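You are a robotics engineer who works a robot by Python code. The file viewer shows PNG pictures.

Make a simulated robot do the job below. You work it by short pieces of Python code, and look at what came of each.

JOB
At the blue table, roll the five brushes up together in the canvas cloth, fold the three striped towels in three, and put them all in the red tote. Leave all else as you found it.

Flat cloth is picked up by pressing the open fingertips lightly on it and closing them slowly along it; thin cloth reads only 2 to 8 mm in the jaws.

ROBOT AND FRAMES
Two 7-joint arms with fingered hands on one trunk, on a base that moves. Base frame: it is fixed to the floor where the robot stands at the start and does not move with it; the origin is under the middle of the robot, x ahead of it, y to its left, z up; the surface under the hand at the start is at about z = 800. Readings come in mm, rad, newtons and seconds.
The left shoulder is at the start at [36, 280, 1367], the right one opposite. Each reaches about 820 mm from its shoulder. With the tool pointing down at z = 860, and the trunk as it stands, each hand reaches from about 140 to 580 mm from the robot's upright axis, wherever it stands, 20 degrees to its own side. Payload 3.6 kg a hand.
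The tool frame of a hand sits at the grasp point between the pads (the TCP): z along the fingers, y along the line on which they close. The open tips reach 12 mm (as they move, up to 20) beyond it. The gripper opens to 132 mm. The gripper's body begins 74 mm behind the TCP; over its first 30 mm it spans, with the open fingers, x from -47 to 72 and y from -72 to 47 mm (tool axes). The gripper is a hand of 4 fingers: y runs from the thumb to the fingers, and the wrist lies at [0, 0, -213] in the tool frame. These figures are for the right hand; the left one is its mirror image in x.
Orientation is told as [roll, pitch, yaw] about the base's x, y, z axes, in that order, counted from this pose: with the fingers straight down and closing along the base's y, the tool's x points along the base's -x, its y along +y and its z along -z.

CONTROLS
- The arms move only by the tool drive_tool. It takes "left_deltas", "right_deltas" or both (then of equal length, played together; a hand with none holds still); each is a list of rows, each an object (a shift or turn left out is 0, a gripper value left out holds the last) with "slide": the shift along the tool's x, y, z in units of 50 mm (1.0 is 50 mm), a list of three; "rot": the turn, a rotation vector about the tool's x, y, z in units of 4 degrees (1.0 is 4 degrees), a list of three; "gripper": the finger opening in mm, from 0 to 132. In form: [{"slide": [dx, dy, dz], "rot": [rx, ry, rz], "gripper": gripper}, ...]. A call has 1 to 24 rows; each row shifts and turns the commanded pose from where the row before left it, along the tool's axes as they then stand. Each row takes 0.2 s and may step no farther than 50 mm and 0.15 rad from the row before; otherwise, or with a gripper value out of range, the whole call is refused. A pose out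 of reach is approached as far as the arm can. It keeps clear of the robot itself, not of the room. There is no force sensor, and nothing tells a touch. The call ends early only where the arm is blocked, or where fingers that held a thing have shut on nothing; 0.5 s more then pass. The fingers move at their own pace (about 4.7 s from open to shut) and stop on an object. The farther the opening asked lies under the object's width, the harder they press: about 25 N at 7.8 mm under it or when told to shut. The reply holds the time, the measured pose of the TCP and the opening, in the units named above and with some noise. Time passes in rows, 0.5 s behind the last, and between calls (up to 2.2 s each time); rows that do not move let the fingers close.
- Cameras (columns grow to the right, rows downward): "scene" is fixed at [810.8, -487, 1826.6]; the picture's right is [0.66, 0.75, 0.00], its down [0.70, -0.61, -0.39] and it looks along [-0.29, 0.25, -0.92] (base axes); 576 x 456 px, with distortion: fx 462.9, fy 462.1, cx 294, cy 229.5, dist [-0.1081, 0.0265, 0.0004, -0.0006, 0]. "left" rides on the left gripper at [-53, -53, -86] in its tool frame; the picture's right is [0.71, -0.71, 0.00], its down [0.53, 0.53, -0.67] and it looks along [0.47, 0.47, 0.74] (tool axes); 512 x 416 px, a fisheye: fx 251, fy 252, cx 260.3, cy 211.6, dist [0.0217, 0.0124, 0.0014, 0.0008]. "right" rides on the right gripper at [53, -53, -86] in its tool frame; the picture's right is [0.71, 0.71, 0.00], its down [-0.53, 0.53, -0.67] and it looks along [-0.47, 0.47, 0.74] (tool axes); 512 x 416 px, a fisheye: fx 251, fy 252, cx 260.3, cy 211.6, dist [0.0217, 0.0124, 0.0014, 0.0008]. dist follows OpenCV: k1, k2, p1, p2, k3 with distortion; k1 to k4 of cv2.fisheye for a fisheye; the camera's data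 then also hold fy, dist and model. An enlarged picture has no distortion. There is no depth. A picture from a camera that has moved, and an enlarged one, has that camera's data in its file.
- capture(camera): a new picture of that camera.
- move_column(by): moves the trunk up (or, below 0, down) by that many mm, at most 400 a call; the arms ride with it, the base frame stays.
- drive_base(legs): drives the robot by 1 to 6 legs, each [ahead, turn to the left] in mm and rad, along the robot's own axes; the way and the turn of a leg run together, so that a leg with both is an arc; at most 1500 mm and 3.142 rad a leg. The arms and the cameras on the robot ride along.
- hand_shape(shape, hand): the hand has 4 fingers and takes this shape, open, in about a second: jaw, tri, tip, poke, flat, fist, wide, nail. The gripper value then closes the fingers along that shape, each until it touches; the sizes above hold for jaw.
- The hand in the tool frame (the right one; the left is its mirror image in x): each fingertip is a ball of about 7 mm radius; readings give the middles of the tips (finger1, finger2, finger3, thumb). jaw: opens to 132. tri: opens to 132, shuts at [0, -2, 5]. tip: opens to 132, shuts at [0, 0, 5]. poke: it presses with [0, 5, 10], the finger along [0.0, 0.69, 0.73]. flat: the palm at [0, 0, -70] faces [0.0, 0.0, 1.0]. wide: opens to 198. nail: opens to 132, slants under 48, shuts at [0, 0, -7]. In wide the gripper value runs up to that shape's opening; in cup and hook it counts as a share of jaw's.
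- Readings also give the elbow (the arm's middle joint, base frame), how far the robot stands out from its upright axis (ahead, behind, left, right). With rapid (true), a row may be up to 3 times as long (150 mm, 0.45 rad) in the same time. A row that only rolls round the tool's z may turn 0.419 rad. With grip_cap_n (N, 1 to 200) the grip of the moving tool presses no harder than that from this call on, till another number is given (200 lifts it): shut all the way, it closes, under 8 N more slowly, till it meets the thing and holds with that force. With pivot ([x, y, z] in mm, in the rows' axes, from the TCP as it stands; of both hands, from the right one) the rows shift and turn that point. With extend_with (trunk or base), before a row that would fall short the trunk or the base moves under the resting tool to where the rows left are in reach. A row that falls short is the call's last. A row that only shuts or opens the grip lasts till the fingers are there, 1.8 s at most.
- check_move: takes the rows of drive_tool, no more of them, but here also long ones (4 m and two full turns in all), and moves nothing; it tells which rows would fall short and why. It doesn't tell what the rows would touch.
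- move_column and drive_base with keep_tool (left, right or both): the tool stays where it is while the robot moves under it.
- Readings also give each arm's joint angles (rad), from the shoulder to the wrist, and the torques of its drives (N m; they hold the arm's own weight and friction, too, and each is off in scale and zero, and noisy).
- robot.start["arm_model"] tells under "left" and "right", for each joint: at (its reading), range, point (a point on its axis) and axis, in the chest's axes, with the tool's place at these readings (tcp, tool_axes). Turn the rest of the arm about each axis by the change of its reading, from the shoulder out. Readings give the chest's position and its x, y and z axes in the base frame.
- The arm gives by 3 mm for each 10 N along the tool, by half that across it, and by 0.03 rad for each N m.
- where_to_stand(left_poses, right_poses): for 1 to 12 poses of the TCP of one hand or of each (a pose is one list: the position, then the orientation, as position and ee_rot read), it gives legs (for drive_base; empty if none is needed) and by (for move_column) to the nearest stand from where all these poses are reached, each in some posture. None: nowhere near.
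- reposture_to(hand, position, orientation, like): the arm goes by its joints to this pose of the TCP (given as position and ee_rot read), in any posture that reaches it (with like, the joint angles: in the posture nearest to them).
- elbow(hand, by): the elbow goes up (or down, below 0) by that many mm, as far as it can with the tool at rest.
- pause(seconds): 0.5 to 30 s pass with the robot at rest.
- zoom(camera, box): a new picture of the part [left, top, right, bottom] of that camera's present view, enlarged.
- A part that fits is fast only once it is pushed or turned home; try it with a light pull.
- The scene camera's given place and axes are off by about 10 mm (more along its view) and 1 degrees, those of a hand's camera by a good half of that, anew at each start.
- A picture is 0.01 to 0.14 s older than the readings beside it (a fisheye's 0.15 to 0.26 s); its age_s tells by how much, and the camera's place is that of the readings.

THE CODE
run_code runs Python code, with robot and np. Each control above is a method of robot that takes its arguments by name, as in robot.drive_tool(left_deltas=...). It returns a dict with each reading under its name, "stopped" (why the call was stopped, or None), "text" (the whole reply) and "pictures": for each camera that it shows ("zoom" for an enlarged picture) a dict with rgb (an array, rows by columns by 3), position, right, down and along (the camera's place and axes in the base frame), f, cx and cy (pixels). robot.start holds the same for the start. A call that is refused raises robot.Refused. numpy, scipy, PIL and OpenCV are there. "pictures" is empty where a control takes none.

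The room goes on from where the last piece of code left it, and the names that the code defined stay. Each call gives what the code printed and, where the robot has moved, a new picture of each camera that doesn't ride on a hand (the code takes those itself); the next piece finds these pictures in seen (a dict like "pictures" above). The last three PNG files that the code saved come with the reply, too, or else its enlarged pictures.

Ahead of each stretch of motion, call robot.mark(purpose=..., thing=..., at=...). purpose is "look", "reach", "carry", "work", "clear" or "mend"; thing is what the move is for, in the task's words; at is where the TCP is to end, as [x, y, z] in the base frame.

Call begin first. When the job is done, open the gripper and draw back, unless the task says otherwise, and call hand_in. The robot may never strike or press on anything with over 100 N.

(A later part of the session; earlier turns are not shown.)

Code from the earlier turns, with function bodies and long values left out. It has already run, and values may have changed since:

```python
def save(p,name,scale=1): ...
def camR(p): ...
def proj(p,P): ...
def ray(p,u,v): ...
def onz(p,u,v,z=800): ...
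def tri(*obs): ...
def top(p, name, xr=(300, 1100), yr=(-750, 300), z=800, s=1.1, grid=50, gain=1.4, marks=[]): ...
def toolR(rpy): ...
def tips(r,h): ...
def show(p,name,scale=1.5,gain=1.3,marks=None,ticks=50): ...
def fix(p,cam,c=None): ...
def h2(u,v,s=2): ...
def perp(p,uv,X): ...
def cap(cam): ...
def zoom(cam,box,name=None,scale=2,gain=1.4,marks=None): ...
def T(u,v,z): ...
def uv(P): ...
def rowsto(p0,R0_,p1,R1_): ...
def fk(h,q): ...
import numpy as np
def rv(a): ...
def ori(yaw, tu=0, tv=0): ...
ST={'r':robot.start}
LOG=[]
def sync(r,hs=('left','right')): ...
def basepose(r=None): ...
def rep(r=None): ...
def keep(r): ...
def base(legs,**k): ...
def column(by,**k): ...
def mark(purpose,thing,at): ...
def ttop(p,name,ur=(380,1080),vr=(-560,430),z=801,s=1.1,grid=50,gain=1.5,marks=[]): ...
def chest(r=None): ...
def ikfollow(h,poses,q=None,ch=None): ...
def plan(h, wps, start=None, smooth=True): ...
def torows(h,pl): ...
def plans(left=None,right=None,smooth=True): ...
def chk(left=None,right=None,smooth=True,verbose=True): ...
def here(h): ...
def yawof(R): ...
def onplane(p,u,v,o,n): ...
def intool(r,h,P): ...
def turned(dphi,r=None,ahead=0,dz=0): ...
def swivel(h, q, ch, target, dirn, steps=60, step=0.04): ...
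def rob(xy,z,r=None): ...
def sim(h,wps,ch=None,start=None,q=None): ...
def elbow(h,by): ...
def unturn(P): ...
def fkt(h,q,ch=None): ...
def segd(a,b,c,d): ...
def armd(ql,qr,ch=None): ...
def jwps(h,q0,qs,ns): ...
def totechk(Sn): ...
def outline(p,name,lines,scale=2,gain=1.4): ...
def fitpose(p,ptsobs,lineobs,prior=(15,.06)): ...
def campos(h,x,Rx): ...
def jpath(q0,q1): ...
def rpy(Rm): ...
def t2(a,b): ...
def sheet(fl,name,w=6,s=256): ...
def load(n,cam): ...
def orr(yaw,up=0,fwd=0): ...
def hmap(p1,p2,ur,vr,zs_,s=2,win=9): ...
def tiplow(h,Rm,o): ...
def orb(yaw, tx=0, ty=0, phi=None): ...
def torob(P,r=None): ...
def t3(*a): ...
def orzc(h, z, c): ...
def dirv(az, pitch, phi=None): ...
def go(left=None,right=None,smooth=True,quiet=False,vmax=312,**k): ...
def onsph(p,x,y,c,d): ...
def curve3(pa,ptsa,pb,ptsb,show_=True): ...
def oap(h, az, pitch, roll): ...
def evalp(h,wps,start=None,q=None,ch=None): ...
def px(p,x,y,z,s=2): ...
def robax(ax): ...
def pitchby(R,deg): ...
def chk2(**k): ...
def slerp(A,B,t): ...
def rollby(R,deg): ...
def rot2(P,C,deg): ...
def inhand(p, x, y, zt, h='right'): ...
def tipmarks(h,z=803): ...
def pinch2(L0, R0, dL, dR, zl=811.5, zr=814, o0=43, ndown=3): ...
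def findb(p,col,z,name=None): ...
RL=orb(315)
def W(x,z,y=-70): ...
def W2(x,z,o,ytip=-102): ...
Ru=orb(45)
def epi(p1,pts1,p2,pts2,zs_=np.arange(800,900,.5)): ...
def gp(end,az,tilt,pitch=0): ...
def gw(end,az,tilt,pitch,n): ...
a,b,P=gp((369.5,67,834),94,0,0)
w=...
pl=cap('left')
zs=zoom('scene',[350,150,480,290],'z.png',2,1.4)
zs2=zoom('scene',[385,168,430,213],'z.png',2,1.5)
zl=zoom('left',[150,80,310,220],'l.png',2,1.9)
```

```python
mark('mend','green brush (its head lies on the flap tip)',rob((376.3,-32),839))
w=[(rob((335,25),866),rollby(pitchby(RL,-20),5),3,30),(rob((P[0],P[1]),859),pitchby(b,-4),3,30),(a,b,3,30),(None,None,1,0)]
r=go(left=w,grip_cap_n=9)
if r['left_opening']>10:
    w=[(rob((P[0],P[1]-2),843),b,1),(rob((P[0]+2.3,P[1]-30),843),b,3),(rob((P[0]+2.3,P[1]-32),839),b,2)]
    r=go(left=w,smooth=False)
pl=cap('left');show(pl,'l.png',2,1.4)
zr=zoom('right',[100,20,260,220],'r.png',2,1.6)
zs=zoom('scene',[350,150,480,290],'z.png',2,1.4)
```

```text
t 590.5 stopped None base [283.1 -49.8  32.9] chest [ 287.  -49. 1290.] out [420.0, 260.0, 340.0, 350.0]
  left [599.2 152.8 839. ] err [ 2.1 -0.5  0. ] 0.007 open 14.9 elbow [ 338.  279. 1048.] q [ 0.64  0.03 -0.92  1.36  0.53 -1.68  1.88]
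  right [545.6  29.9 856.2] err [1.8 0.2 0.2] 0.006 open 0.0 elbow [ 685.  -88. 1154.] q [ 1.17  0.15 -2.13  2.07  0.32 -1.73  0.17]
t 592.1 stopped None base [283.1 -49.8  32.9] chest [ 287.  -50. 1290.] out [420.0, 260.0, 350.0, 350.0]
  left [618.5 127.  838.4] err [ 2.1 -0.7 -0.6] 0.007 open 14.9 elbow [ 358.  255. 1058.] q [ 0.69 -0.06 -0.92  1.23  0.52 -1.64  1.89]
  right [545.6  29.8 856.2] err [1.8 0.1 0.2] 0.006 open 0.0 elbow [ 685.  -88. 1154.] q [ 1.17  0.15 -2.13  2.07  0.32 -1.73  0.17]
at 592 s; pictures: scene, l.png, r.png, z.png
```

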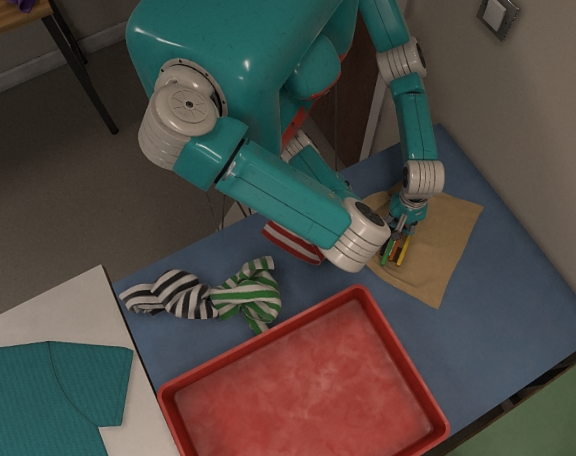

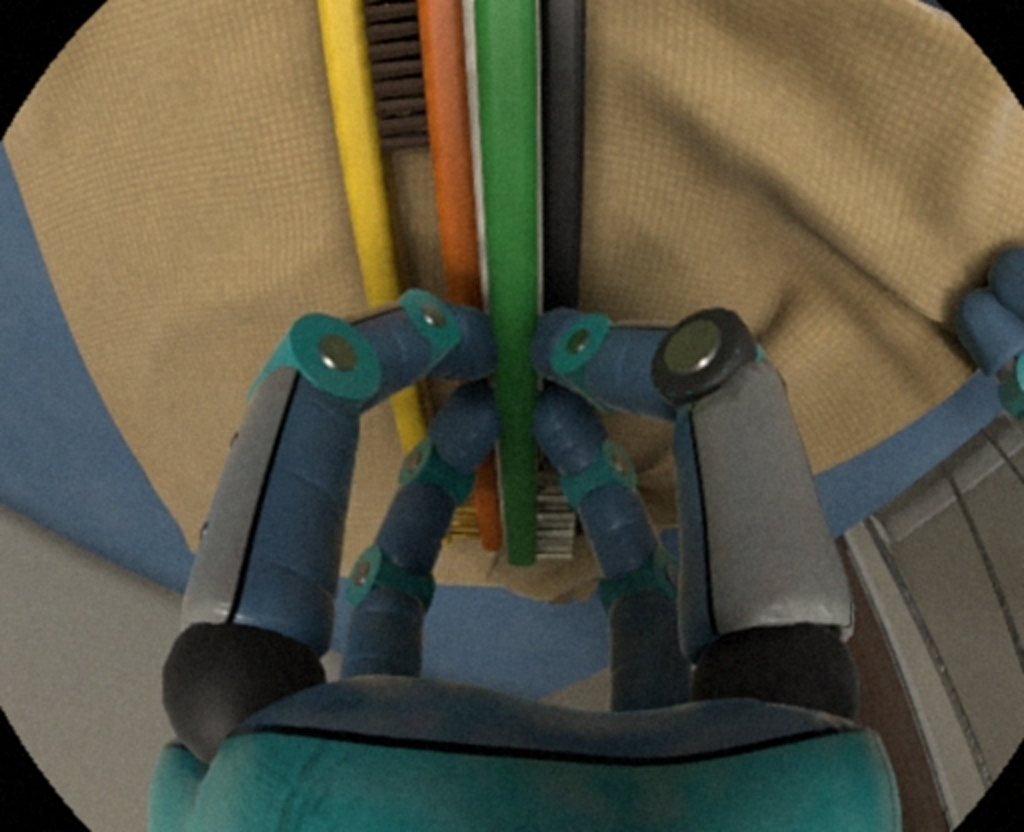

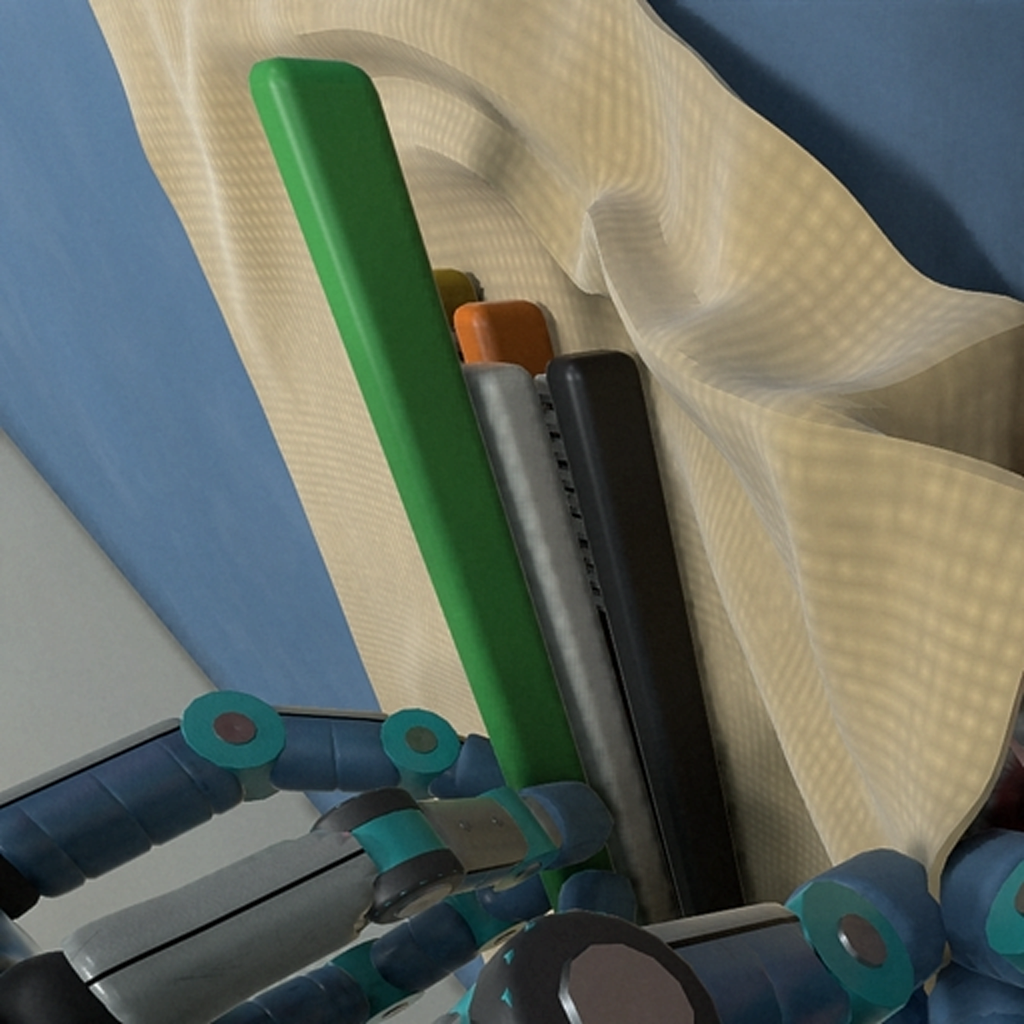

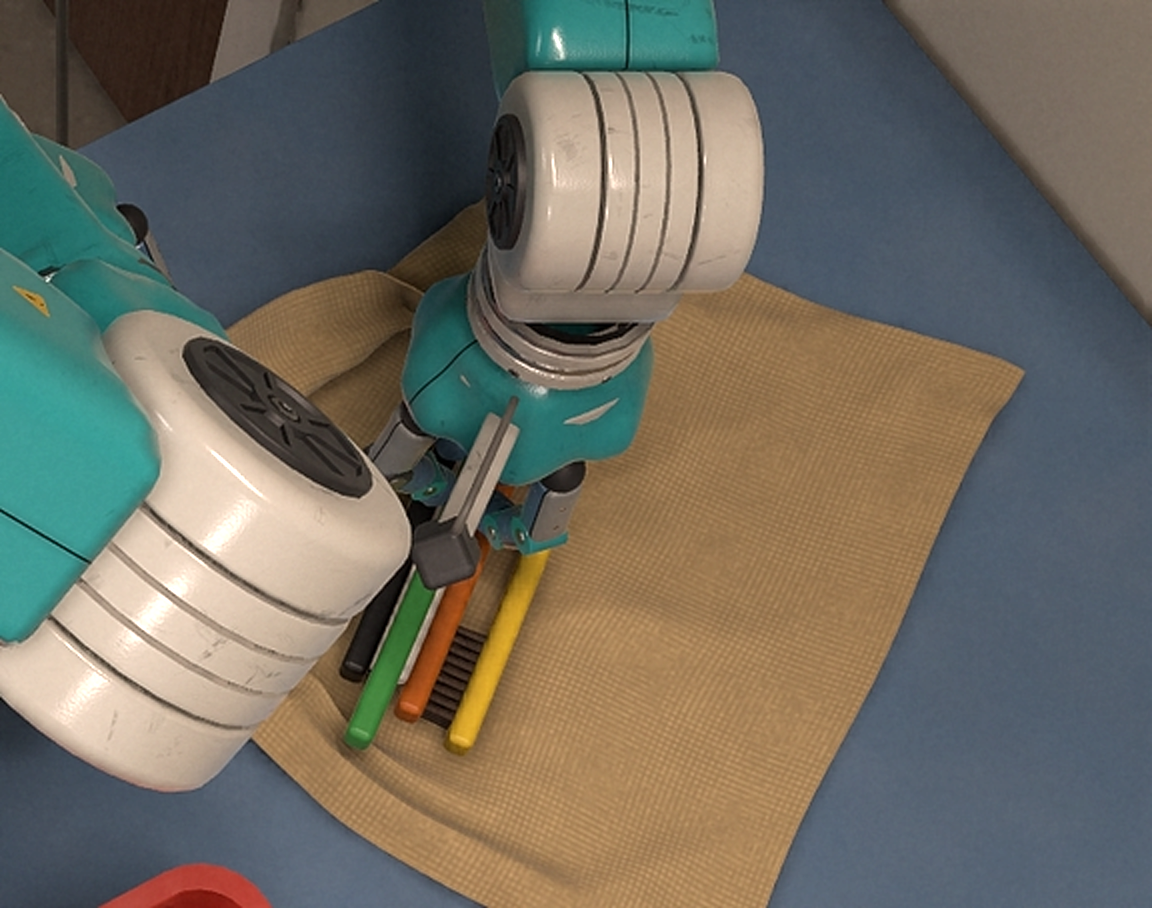

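```python
mark('mend','green brush (push the flap tip off with its end)',rob((P[0]-.3,P[1]+4),839))
w=[(rob((P[0]-.3,P[1]+4),838.8),b,5)]
r=go(left=w,smooth=False)
pl=cap('left');show(pl,'l.png',2,1.4)
zl=zoom('left',[215,215,325,325],'r.png',2,2.0)
zs=zoom('scene',[350,150,480,290],'z.png',2,1.4)
```

```text
t 593.6 stopped None base [283.1 -49.8  32.9] chest [ 287.  -50. 1290.] out [420.0, 260.0, 340.0, 350.0]
  left [596.5 155.9 839. ] err [ 1.9 -0.5  0.2] 0.007 open 14.9 elbow [ 336.  283. 1048.] q [ 0.64  0.04 -0.93  1.38  0.55 -1.67  1.89]
  right [545.7  29.8 856.2] err [1.9 0.2 0.2] 0.006 open 0.0 elbow [ 685.  -88. 1154.] q [ 1.17  0.15 -2.13  2.07  0.32 -1.73  0.17]
at 594 s; pictures: scene, l.png, r.png, z.png
```

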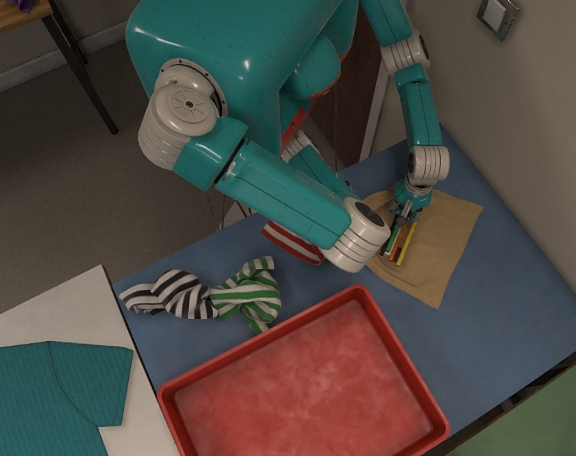

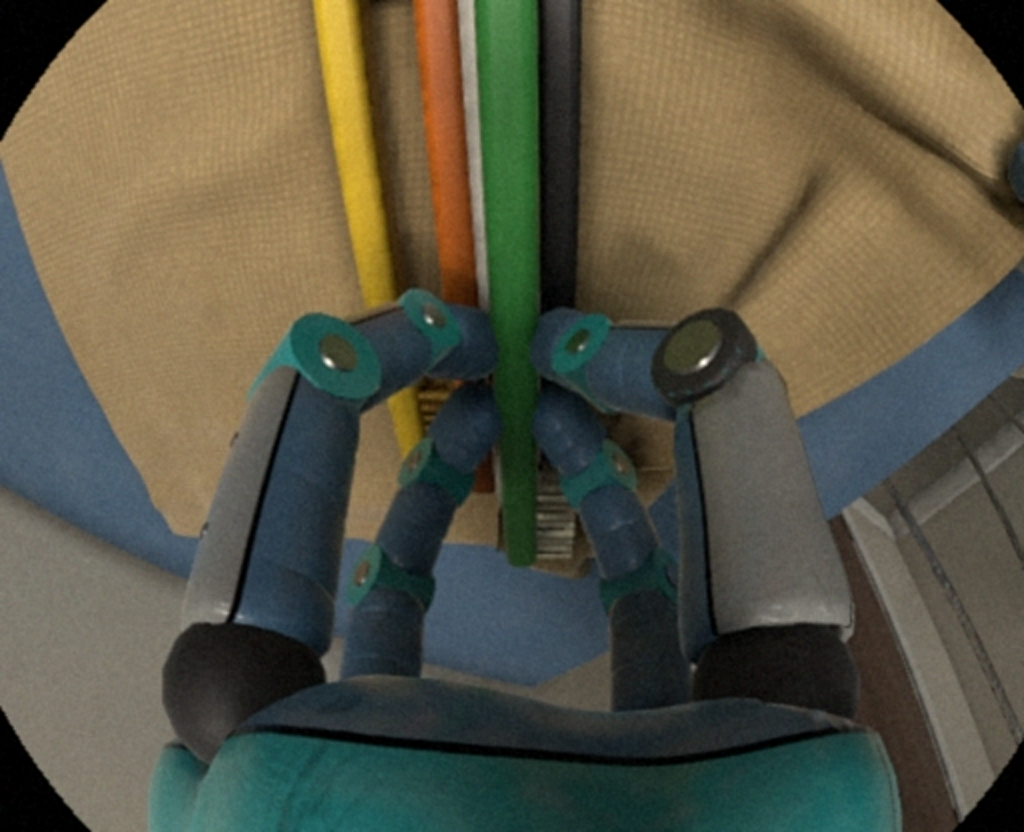

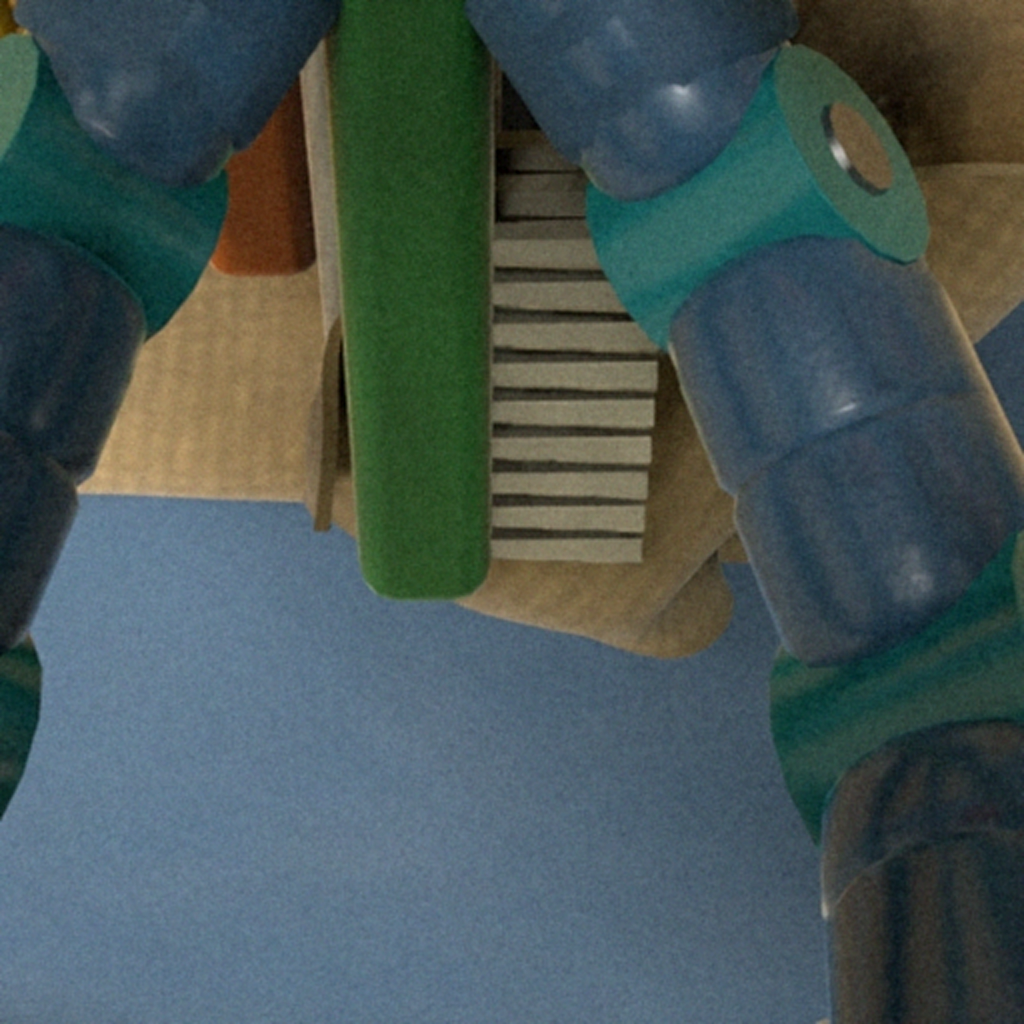

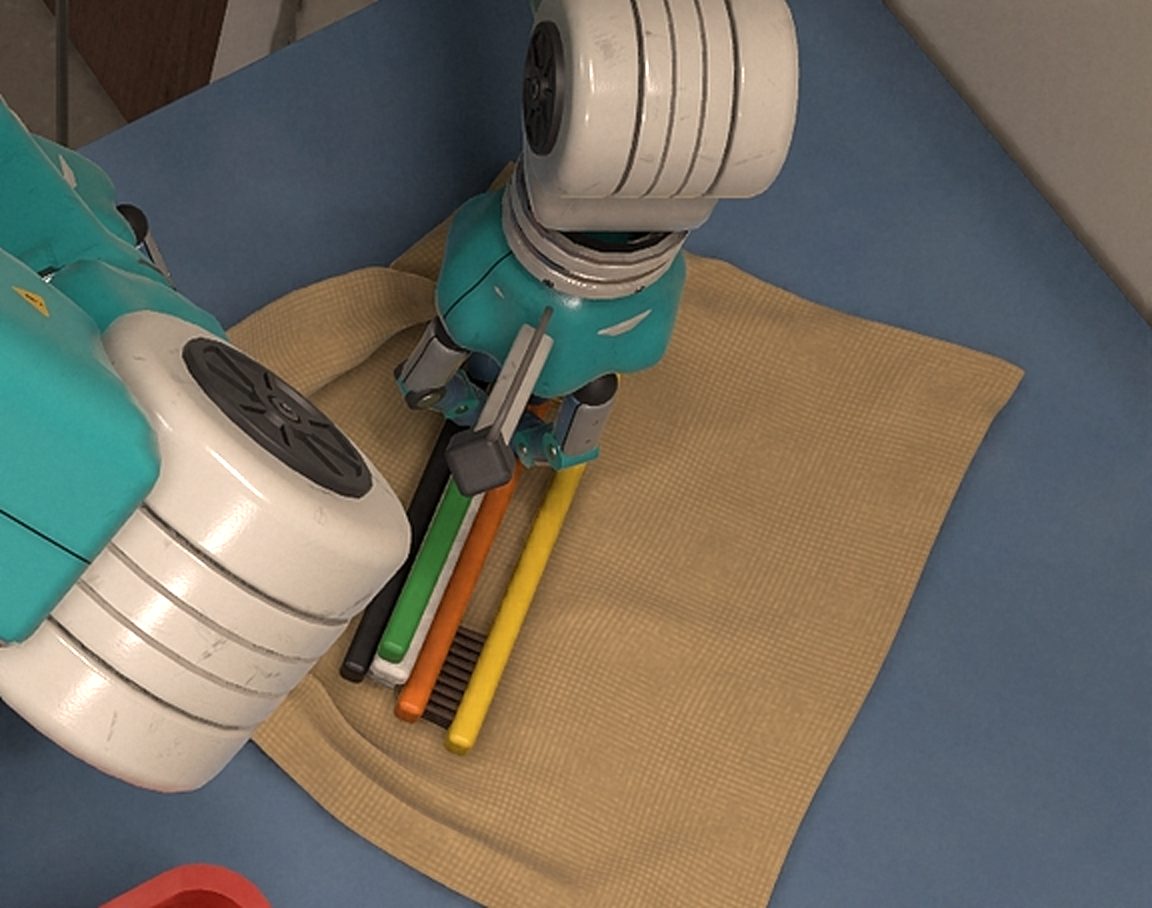

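```python
print('edge',[torob(px(zl,x,y,z)).round(1) for x,y,z in [(338,325,828),(322,528,833),(515,135,826),(515,135,820),(1000,165,830)]])
print('green end',torob(px(zl,425,598,841)).round(1),'orange end',torob(px(zl,265,272,816.5)).round(1))
for y,xg0,xg1,xw in ((20,478,540,459),(150,482,540,467),(280,487,539,476)):
    print([torob(px(pl,x,y,z)).round(1) for x,z in ((xg0,841),(xg1,841),(xw,825))])
```

```text
edge [array([377.7,  53.1, 828. ]), array([378.7,  70.3, 833. ]), array([366.1,  35.8, 826. ]), array([365.6,  42. , 820. ]), array([335.5,  33.7, 830. ])]
green end [371.3  66.7 841. ] orange end [383.6  61.  816.5]
[array([381.3, -70.1, 841. ]), array([372.2, -70.2, 841. ]), array([385.8, -71.2, 825. ])]
[array([380.7, -49.4, 841. ]), array([371.5, -49.6, 841. ]), array([384.7, -46.4, 825. ])]
[array([380. , -25.9, 841. ]), array([370.7, -26.1, 841. ]), array([383.4, -18.4, 825. ])]
at 594 s; pictures: none, as the robot has not moved
```

```python
Pn=(P[0]+2.6,P[1]-18)
mark('mend','green brush (set it clear of the flap tip)',rob(Pn,839))
w=[(rob((P[0]+.3,P[1]+2),843),b,1),(rob((Pn[0],Pn[1]+2),843),b,2),(rob(Pn,839),b,2),(None,None,1,30)]
r=go(left=w,smooth=False)
Rg=rollby(pitchby(orb(325),-20),0)
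w=[(rob(Pn,860),pitchby(b,-4),2,32),(rob((345,5),868),pitchby(orb(320),-15),3,40),(rob((318,34),862),Rg,3,46)]
Q,E,err=evalp('left',w);print(E[:,:2].round(),Q[:,5].round(2),err,chk2(left=w))
```

```text
t 595.7 stopped None base [283.1 -49.8  32.9] chest [ 287.  -49. 1290.] out [420.0, 260.0, 350.0, 350.0]
  left [610.9 139.  838.8] err [ 1.9 -0.6 -0.2] 0.007 open 30.6 elbow [ 350.  266. 1055.] q [ 0.68 -0.02 -0.93  1.29  0.54 -1.65  1.89]
  right [545.6  29.9 856.2] err [1.8 0.2 0.2] 0.006 open 0.0 elbow [ 685.  -88. 1154.] q [ 1.17  0.15 -2.13  2.07  0.32 -1.73  0.17]
[[347. 271.]
 [345. 274.]
 [334. 279.]
 [317. 285.]
 [301. 291.]
 [287. 295.]
 [273. 299.]
 [258. 303.]] [-1.68 -1.7  -1.71 -1.72 -1.74 -1.74 -1.74 -1.74] 0.009760886400611065 ['every row is in reach']
at 596 s; pictures: scene
```

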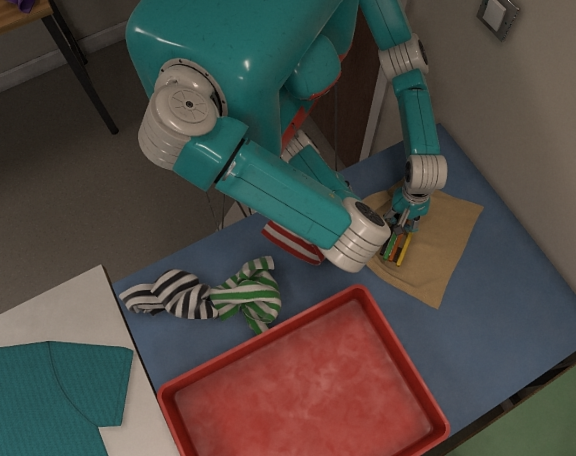

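```python
Rg=pitchby(orb(345),-20)
w=[(rob(Pn,860),pitchby(b,-4),2,32),(rob((345,8),868),pitchby(orb(330),-14),3,40),(rob((314,38),864),Rg,3,46)]
Q,E,err=evalp('left',w);print(E[:,1].max(),Q[-1].round(2),err,chk2(left=w))
mark('reach','canvas near edge (left)',rob((320,32),830))
r=go(left=w)
pl=cap('left');show(pl,'l.png',2,1.5)
zr=zoom('right',[100,20,260,220],'r.png',2,1.6)
zs=zoom('scene',[350,150,480,290],'z.png',2,1.4)
```

```text
283.5365190017219 [ 0.34  0.17 -1.06  1.91  0.06 -1.76  2.48] 0.01984749609559621 ['every row is in reach']
t 597.8 stopped None base [283.1 -49.8  32.9] chest [ 287.  -50. 1290.] out [390.0, 260.0, 370.0, 350.0]
  left [527.5 152.4 863.7] err [ 1.4 -0.3 -0.3] 0.006 open 46.1 elbow [ 240.  282. 1002.] q [ 0.34  0.17 -1.06  1.91  0.06 -1.76  2.48]
  right [545.7  29.8 856.2] err [1.9 0.2 0.2] 0.006 open 0.0 elbow [ 685.  -88. 1154.] q [ 1.17  0.15 -2.13  2.07  0.32 -1.73  0.17]
at 598 s; pictures: scene, l.png, r.png, z.png
```

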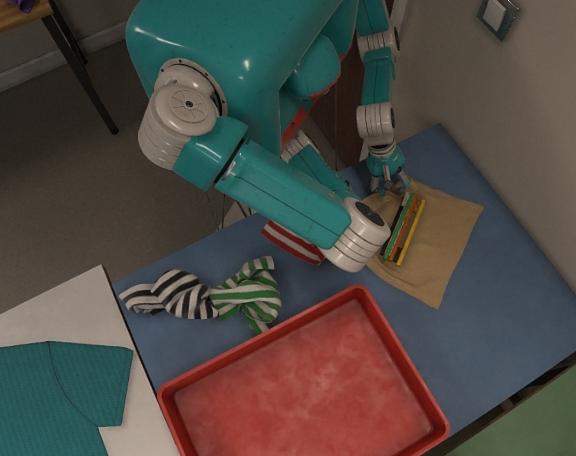

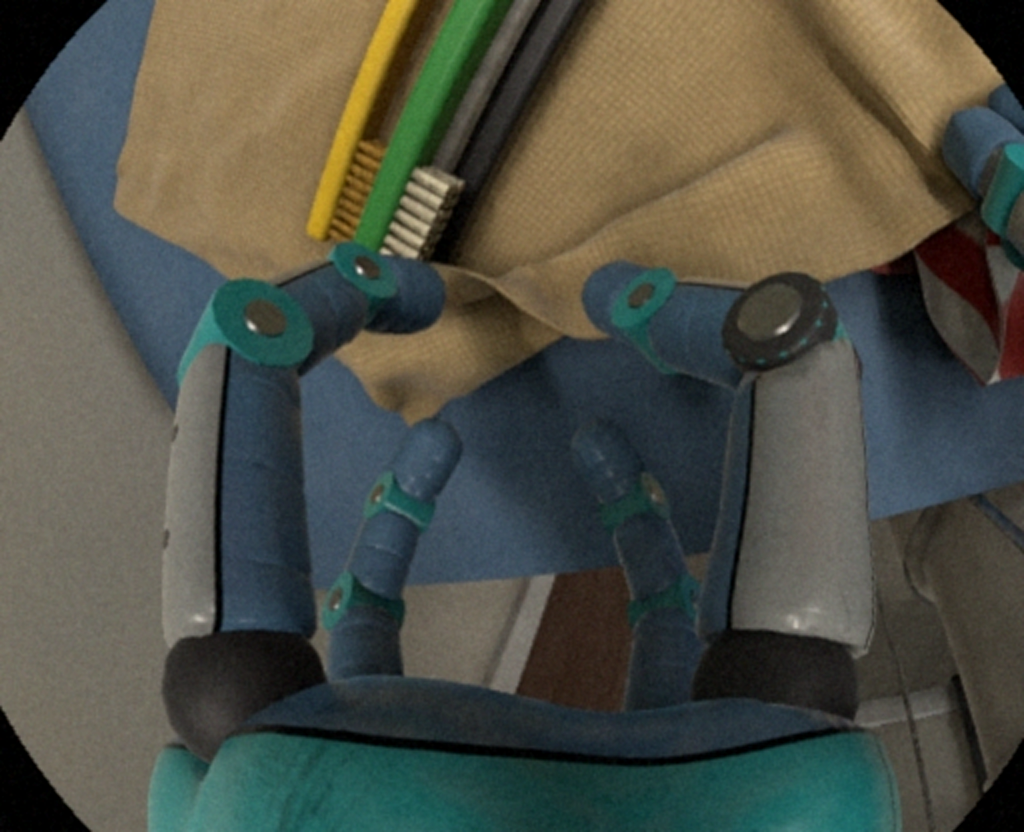

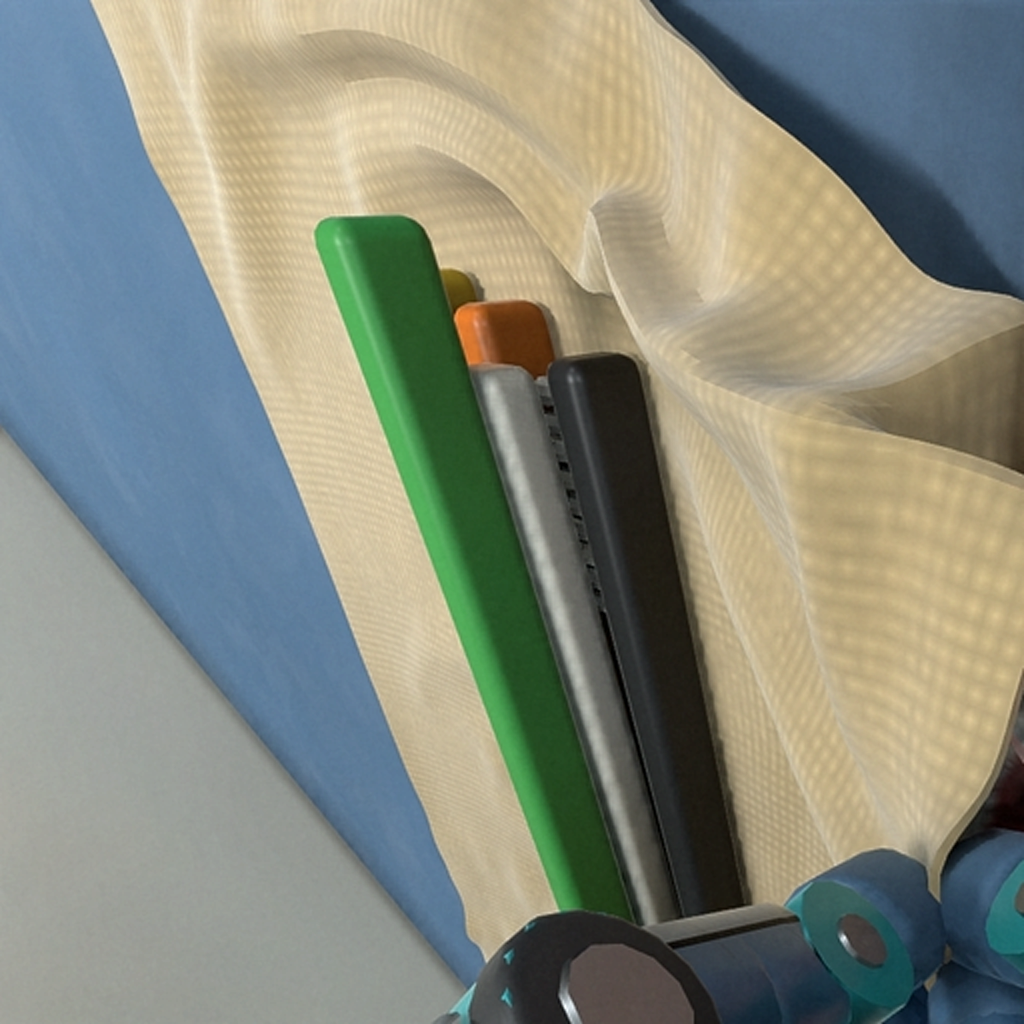

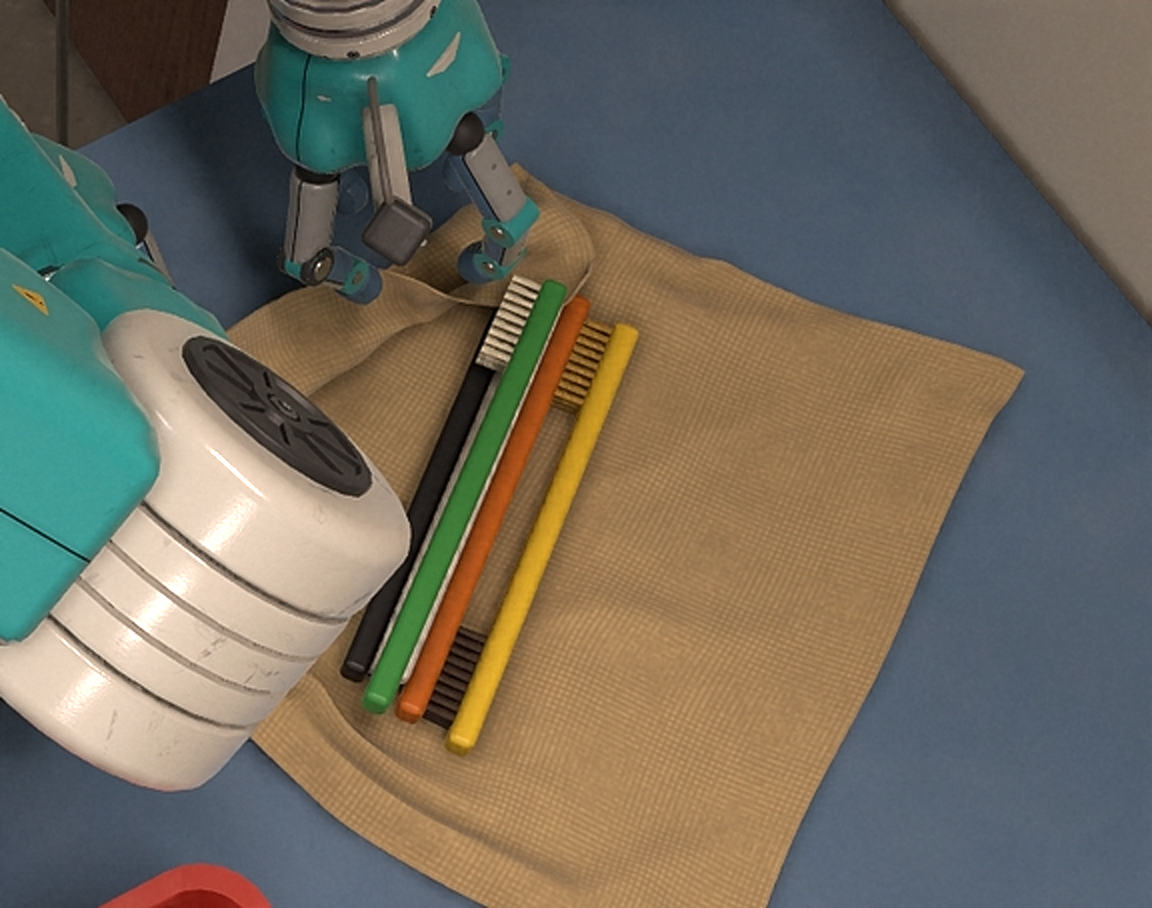

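```python
edl=[(975,208),(900,258),(840,278),(720,312),(610,338),(565,335),(530,315),(500,290),(470,272),(440,265)]
E1=epi(zs,[(232,327),(270,303),(310,285),(385,272),(410,280),(440,294),(475,305)],pl,edl)
print('twist',torob(px(pl,497,283,812)).round(), torob(px(zs,450,303,812)).round())
print('fold',[torob(px(pl,x,y,806)).round() for x,y in [(562,340),(500,372),(445,405)]])
for t in tips(ST['r'],'left'): print(torob(t).round(1))
```

```text
[279. -42. 875.] 0.7
[283.  -2. 829.] 0.4
[293.  14. 826.] 0.2
[315.  44. 806.] 0.0
[325.  45. 807.] 0.2
[338.  40. 815.] 0.2
[352.  43. 813.] 0.1
twist [340.  40. 812.] [343.  40. 812.]
fold [array([313.,  46., 806.]), array([323.,  69., 806.]), array([334.,  95., 806.])]
[344.4  28.9 868.4]
[324.3  66.6 860.5]
[289.3  44.6 848.6]
[309.4   8.9 855.6]
at 598 s; pictures: none, as the robot has not moved
```

```python
print(type(LOG),len(LOG),type(LOG[-1]))
e=[l for l in LOG if isinstance(l,dict) and abs(l.get('time',0)-587.3)<.3]
print(len(e))
if not e: print(LOG[-6:])
print({k:(v if not hasattr(v,'shape') or v.size<20 else v.shape) for k,v in pl.items()})
```

```text
<class 'list'> 173 <class 'dict'>
1
{'position': array([570.506, -19.31 , 954.486]), 'right': array([-0.585, -0.755, -0.297]), 'down': array([-0.77 ,  0.402,  0.495]), 'along': array([-0.254,  0.518, -0.817]), 'f': 251.0, 'cx': 260.3, 'cy': 211.6, 'fy': 252.0, 'dist': array([0.022, 0.012, 0.001, 0.001]), 'model': 'fisheye', 'age_s': 0.198, 'rgb': (416, 512, 3)}
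at 598 s; pictures: none, as the robot has not moved
```

```python
def recam(p,rnow,rold,h):
    R1_=toolR(rnow[h+'_ee_rot']);R0_=toolR(rold[h+'_ee_rot']);Mx=R0_@R1_.T
    q=dict(p);q['position']=np.array(rold[h+'_position'])+Mx@(p['position']-np.array(rnow[h+'_position']))
    for k in ('right','down','along'): q[k]=Mx@p[k]
    return q
pold=recam(pl,ST['r'],e[0],'left')
print(torob(pold['position']).round(),torob(pl['position']).round(),torob(zs['position']).round())
old=[(712,5),(670,90),(640,160),(600,210),(560,243),(520,252),(470,247),(440,232),(400,232)]
E1=epi(pl,[(900,258),(840,278),(610,338),(585,338),(565,335),(530,315),(500,290),(470,272)],pold,old)
print()
for x,y in [(350,275),(385,272),(410,280),(440,294)]:
    print([(z,np.round((proj(pold,px(zs,x,y,z)[None])[0]+.5)*2-.5).tolist(),np.round((proj(pl,px(zs,x,y,z)[None])[0]+.5)*2-.5).tolist()) for z in (806,816,826,836)])
```

```text
[256. -29. 917.] [317. -22. 954.] [ 369. -540. 1842.]
[269. -37. 848.] 92.9
[271. -25. 835.] 0.9
[302.  32. 815.] 0.0
[308.  38. 811.] 0.5
[313.  39. 817.] 0.1
[325.  36. 825.] 0.3
[336.  37. 822.] 0.3
[347.  40. 818.] 0.3

[(806, [585.0, 229.0], [602.0, 335.0]), (816, [566.0, 226.0], [606.0, 332.0]), (826, [545.0, 223.0], [610.0, 328.0]), (836, [519.0, 220.0], [616.0, 323.0])]
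[(806, [547.0, 245.0], [559.0, 332.0]), (816, [527.0, 244.0], [560.0, 328.0]), (826, [504.0, 243.0], [561.0, 324.0]), (836, [478.0, 242.0], [563.0, 319.0])]
[(806, [516.0, 242.0], [531.0, 316.0]), (816, [495.0, 241.0], [530.0, 312.0]), (826, [471.0, 240.0], [529.0, 306.0]), (836, [444.0, 240.0], [528.0, 300.0])]
[(806, [479.0, 234.0], [499.0, 293.0]), (816, [457.0, 233.0], [496.0, 287.0]), (826, [432.0, 233.0], [493.0, 280.0]), (836, [404.0, 232.0], [489.0, 272.0])]
at 598 s; pictures: none, as the robot has not moved
```

```python
def lean(R,az,deg):
    # lean the top of the hand toward robot azimuth az
    a_=np.radians(az);return rv(robax([-np.sin(a_),np.cos(a_),0])*np.radians(deg))@R
Rg=lean(pitchby(orb(347),-6),120,17)
o_=34
r_=o_/2+7;tp=np.array([[r_,0,5],[0,r_,5],[-r_,0,5],[0,-r_,5]],float)@Rg.T
print([ (torob(T(*rob((303,34),820))+t)).round(1) for t in tp])
w=[(rob((305,37),842),Rg,3,o_),(rob((302.5,35),820),Rg,3,o_),(rob((306,28),819.5),Rg,2,26),(None,None,1,0)]
Q,E,err=evalp('left',w);print(E[:,1].max(),Q[-1].round(2),err,chk2(left=w))
```

```text
[array([281.7,  36.9, 808.2]), array([309.9,  55.6, 810.7]), array([326.8,  28.6, 822.4]), array([298.6,   9.9, 819.9])]
295.2128465053431 [ 0.22  0.25 -0.97  1.85  0.22 -1.41  2.44] 0.03359324796174905 ['every row is in reach']
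at 598 s; pictures: scene
```

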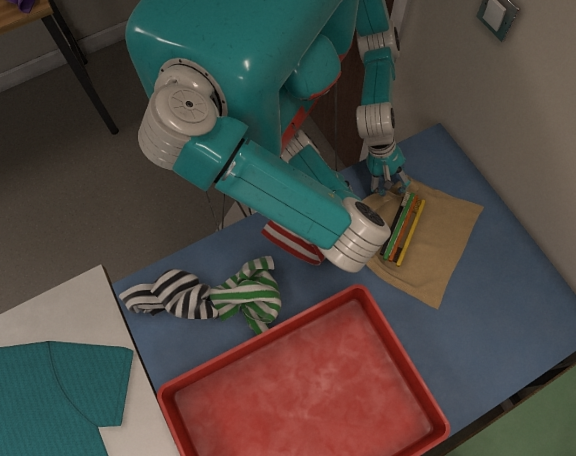

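```python
w=[(rob((305,32),842),Rg,3,o_),(rob((304.5,29),820),Rg,3,o_)]
r=go(left=w,grip_cap_n=8)
pl0=cap('left');show(pl0,'l0.png',2,1.5)
r=go(left=[(rob((305,28.5),819),Rg,1,26),(None,None,1,0)],smooth=False)
pl=cap('left');show(pl,'l.png',2,1.5)
zs=zoom('scene',[350,150,480,290],'z.png',2,1.4)
```

```text
t 599.4 stopped None base [283.1 -49.8  32.9] chest [ 287.  -50. 1290.] out [390.0, 260.0, 400.0, 350.0]
  left [524.2 139.4 819.9] err [ 1.2 -0.6 -0.1] 0.006 open 33.3 elbow [194. 286. 993.] q [ 0.22  0.25 -0.96  1.86  0.22 -1.42  2.44]
  right [545.4  29.7 856.3] err [1.6 0.1 0.3] 0.006 open 0.0 elbow [ 685.  -88. 1154.] q [ 1.17  0.15 -2.13  2.07  0.32 -1.73  0.17]
t 600.3 stopped None base [283.1 -49.8  32.9] chest [ 287.  -50. 1290.] out [390.0, 260.0, 400.0, 350.0]
  left [525.6 139.  818.8] err [ 2.  -0.9 -0.2] 0.005 open 24.5 elbow [195. 286. 993.] q [ 0.22  0.24 -0.96  1.86  0.22 -1.41  2.43]
  right [545.5  29.7 856.2] err [1.7 0.1 0.2] 0.006 open 0.0 elbow [ 685.  -88. 1154.] q [ 1.17  0.15 -2.13  2.07  0.32 -1.73  0.17]
at 601 s; pictures: scene, l0.png, l.png, z.png
```

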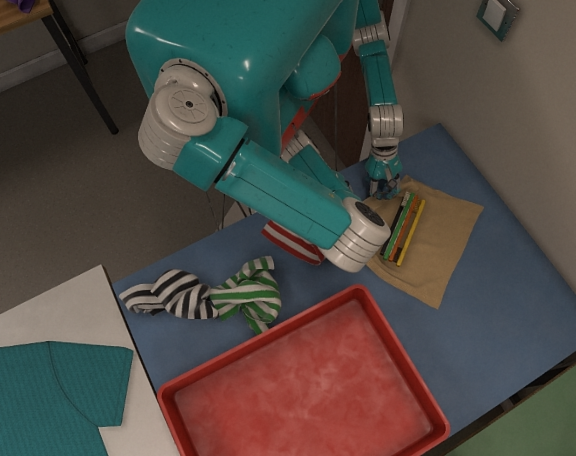

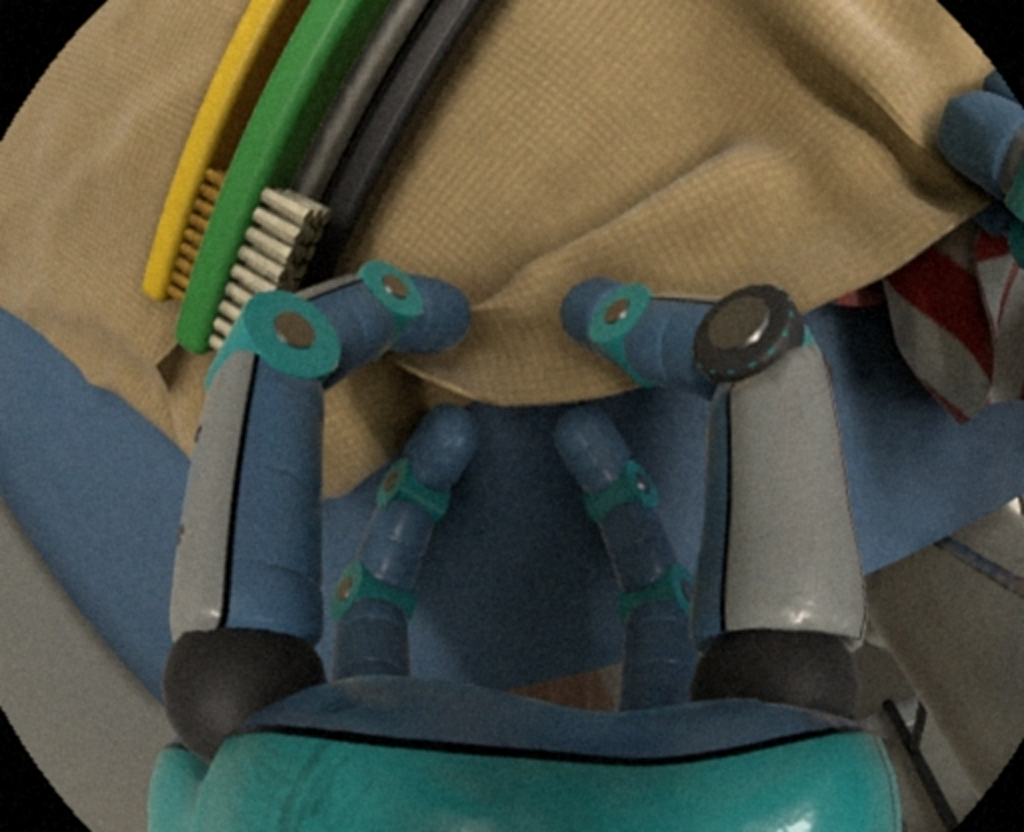

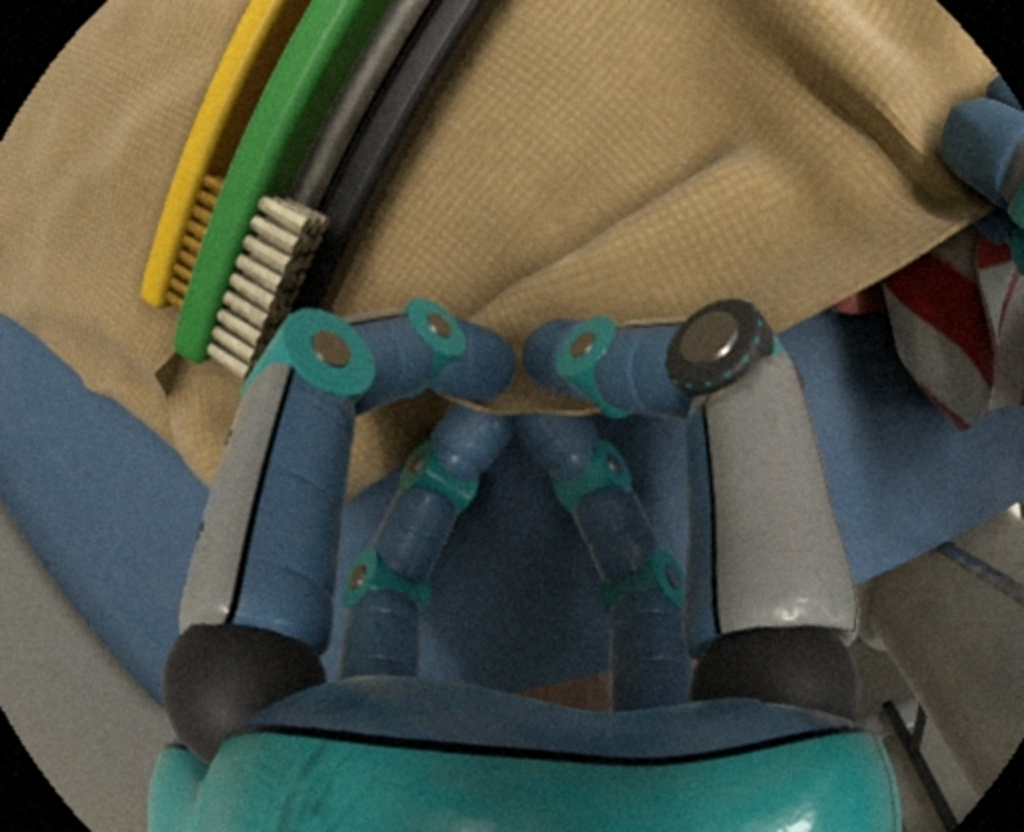

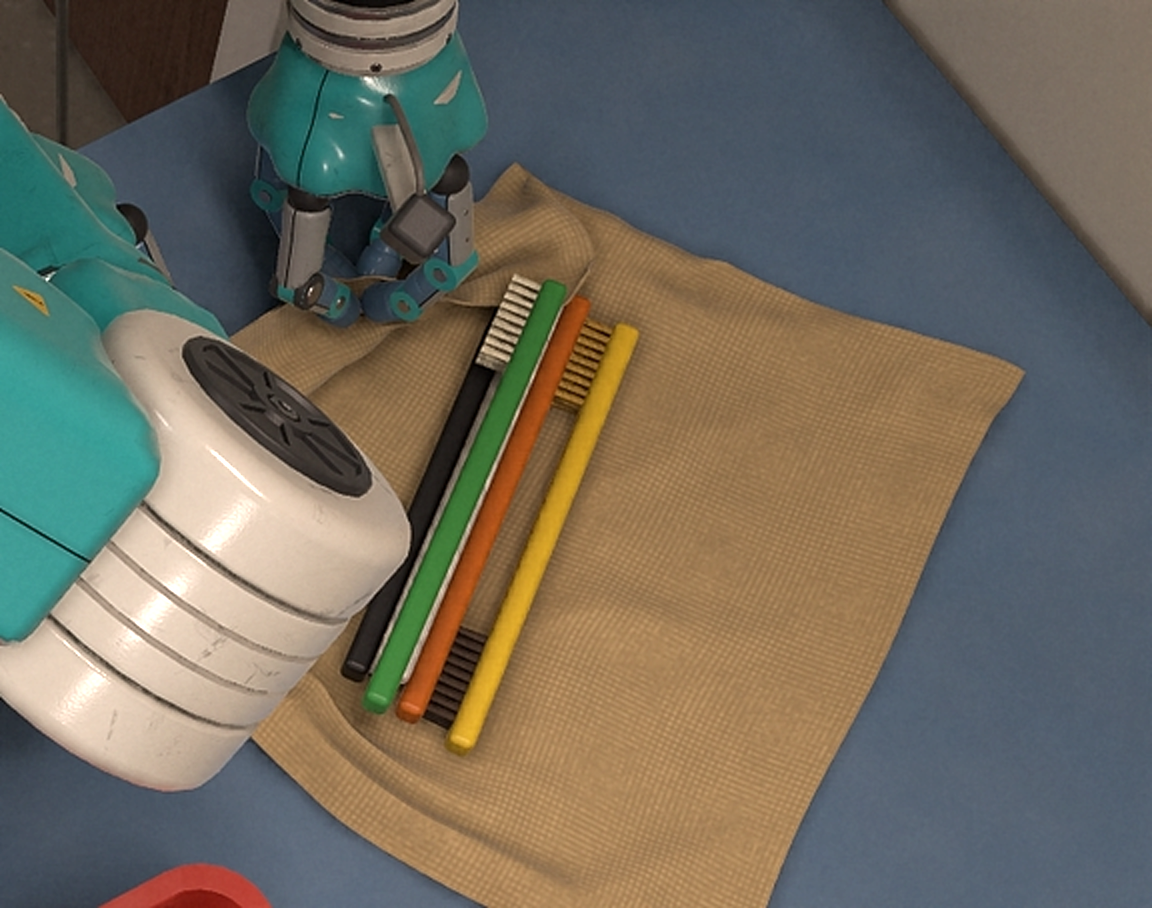

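```python
RRh=pitchby(Ru,-40)
Rg2=lean(pitchby(orb(347),-16),100,8)
w=[(rob((296,42),824),Rg,2),(rob((276,52),836),Rg2,3)]
wr=[(rob((263,-70),855),RRh,2),(rob((266,-67),854),RRh,3)]
Q,E,err=evalp('left',w);print(E[:,1].max(),Q[-1].round(2),err,chk2(left=w,right=wr))
mark('work','canvas near flap (draw its tip off the brushes)',w[-1][0])
r=go(left=[(None,None,1,0)],smooth=False)
r=go(left=w,right=wr)
pl=cap('left');show(pl,'l.png',2,1.5)
zs=zoom('scene',[350,150,480,290],'z.png',2,1.4)
```

```text
293.1986348968629 [ 0.17  0.27 -1.04  2.    0.07 -1.58  2.5 ] 0.0010810921433582984 ['every row is in reach']
t 603.8 stopped None base [283.1 -49.8  32.9] chest [ 287.  -50. 1290.] out [390.0, 260.0, 400.0, 350.0]
  left [525.5 139.  818.8] err [ 1.9 -0.9 -0.2] 0.005 open 13.0 elbow [195. 286. 993.] q [ 0.22  0.24 -0.96  1.86  0.22 -1.41  2.43]
  right [545.5  29.8 856.2] err [1.7 0.2 0.2] 0.006 open 0.0 elbow [ 685.  -88. 1154.] q [ 1.17  0.15 -2.13  2.07  0.32 -1.73  0.17]
t 605.4 stopped None base [283.1 -49.8  32.9] chest [ 287.  -50. 1290.] out [390.0, 260.0, 400.0, 350.0]
  left [489.  142.9 836.3] err [ 2.5 -0.9  0.3] 0.008 open 12.8 elbow [176. 281. 990.] q [ 0.17  0.26 -1.03  2.    0.06 -1.58  2.49]
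  right [544.   38.3 854. ] err [ 1.2 -0.2  0. ] 0.008 open 0.0 elbow [ 682.  -85. 1153.] q [ 1.17  0.13 -2.12  2.04  0.33 -1.72  0.16]
at 606 s; pictures: scene, l.png, z.png
```

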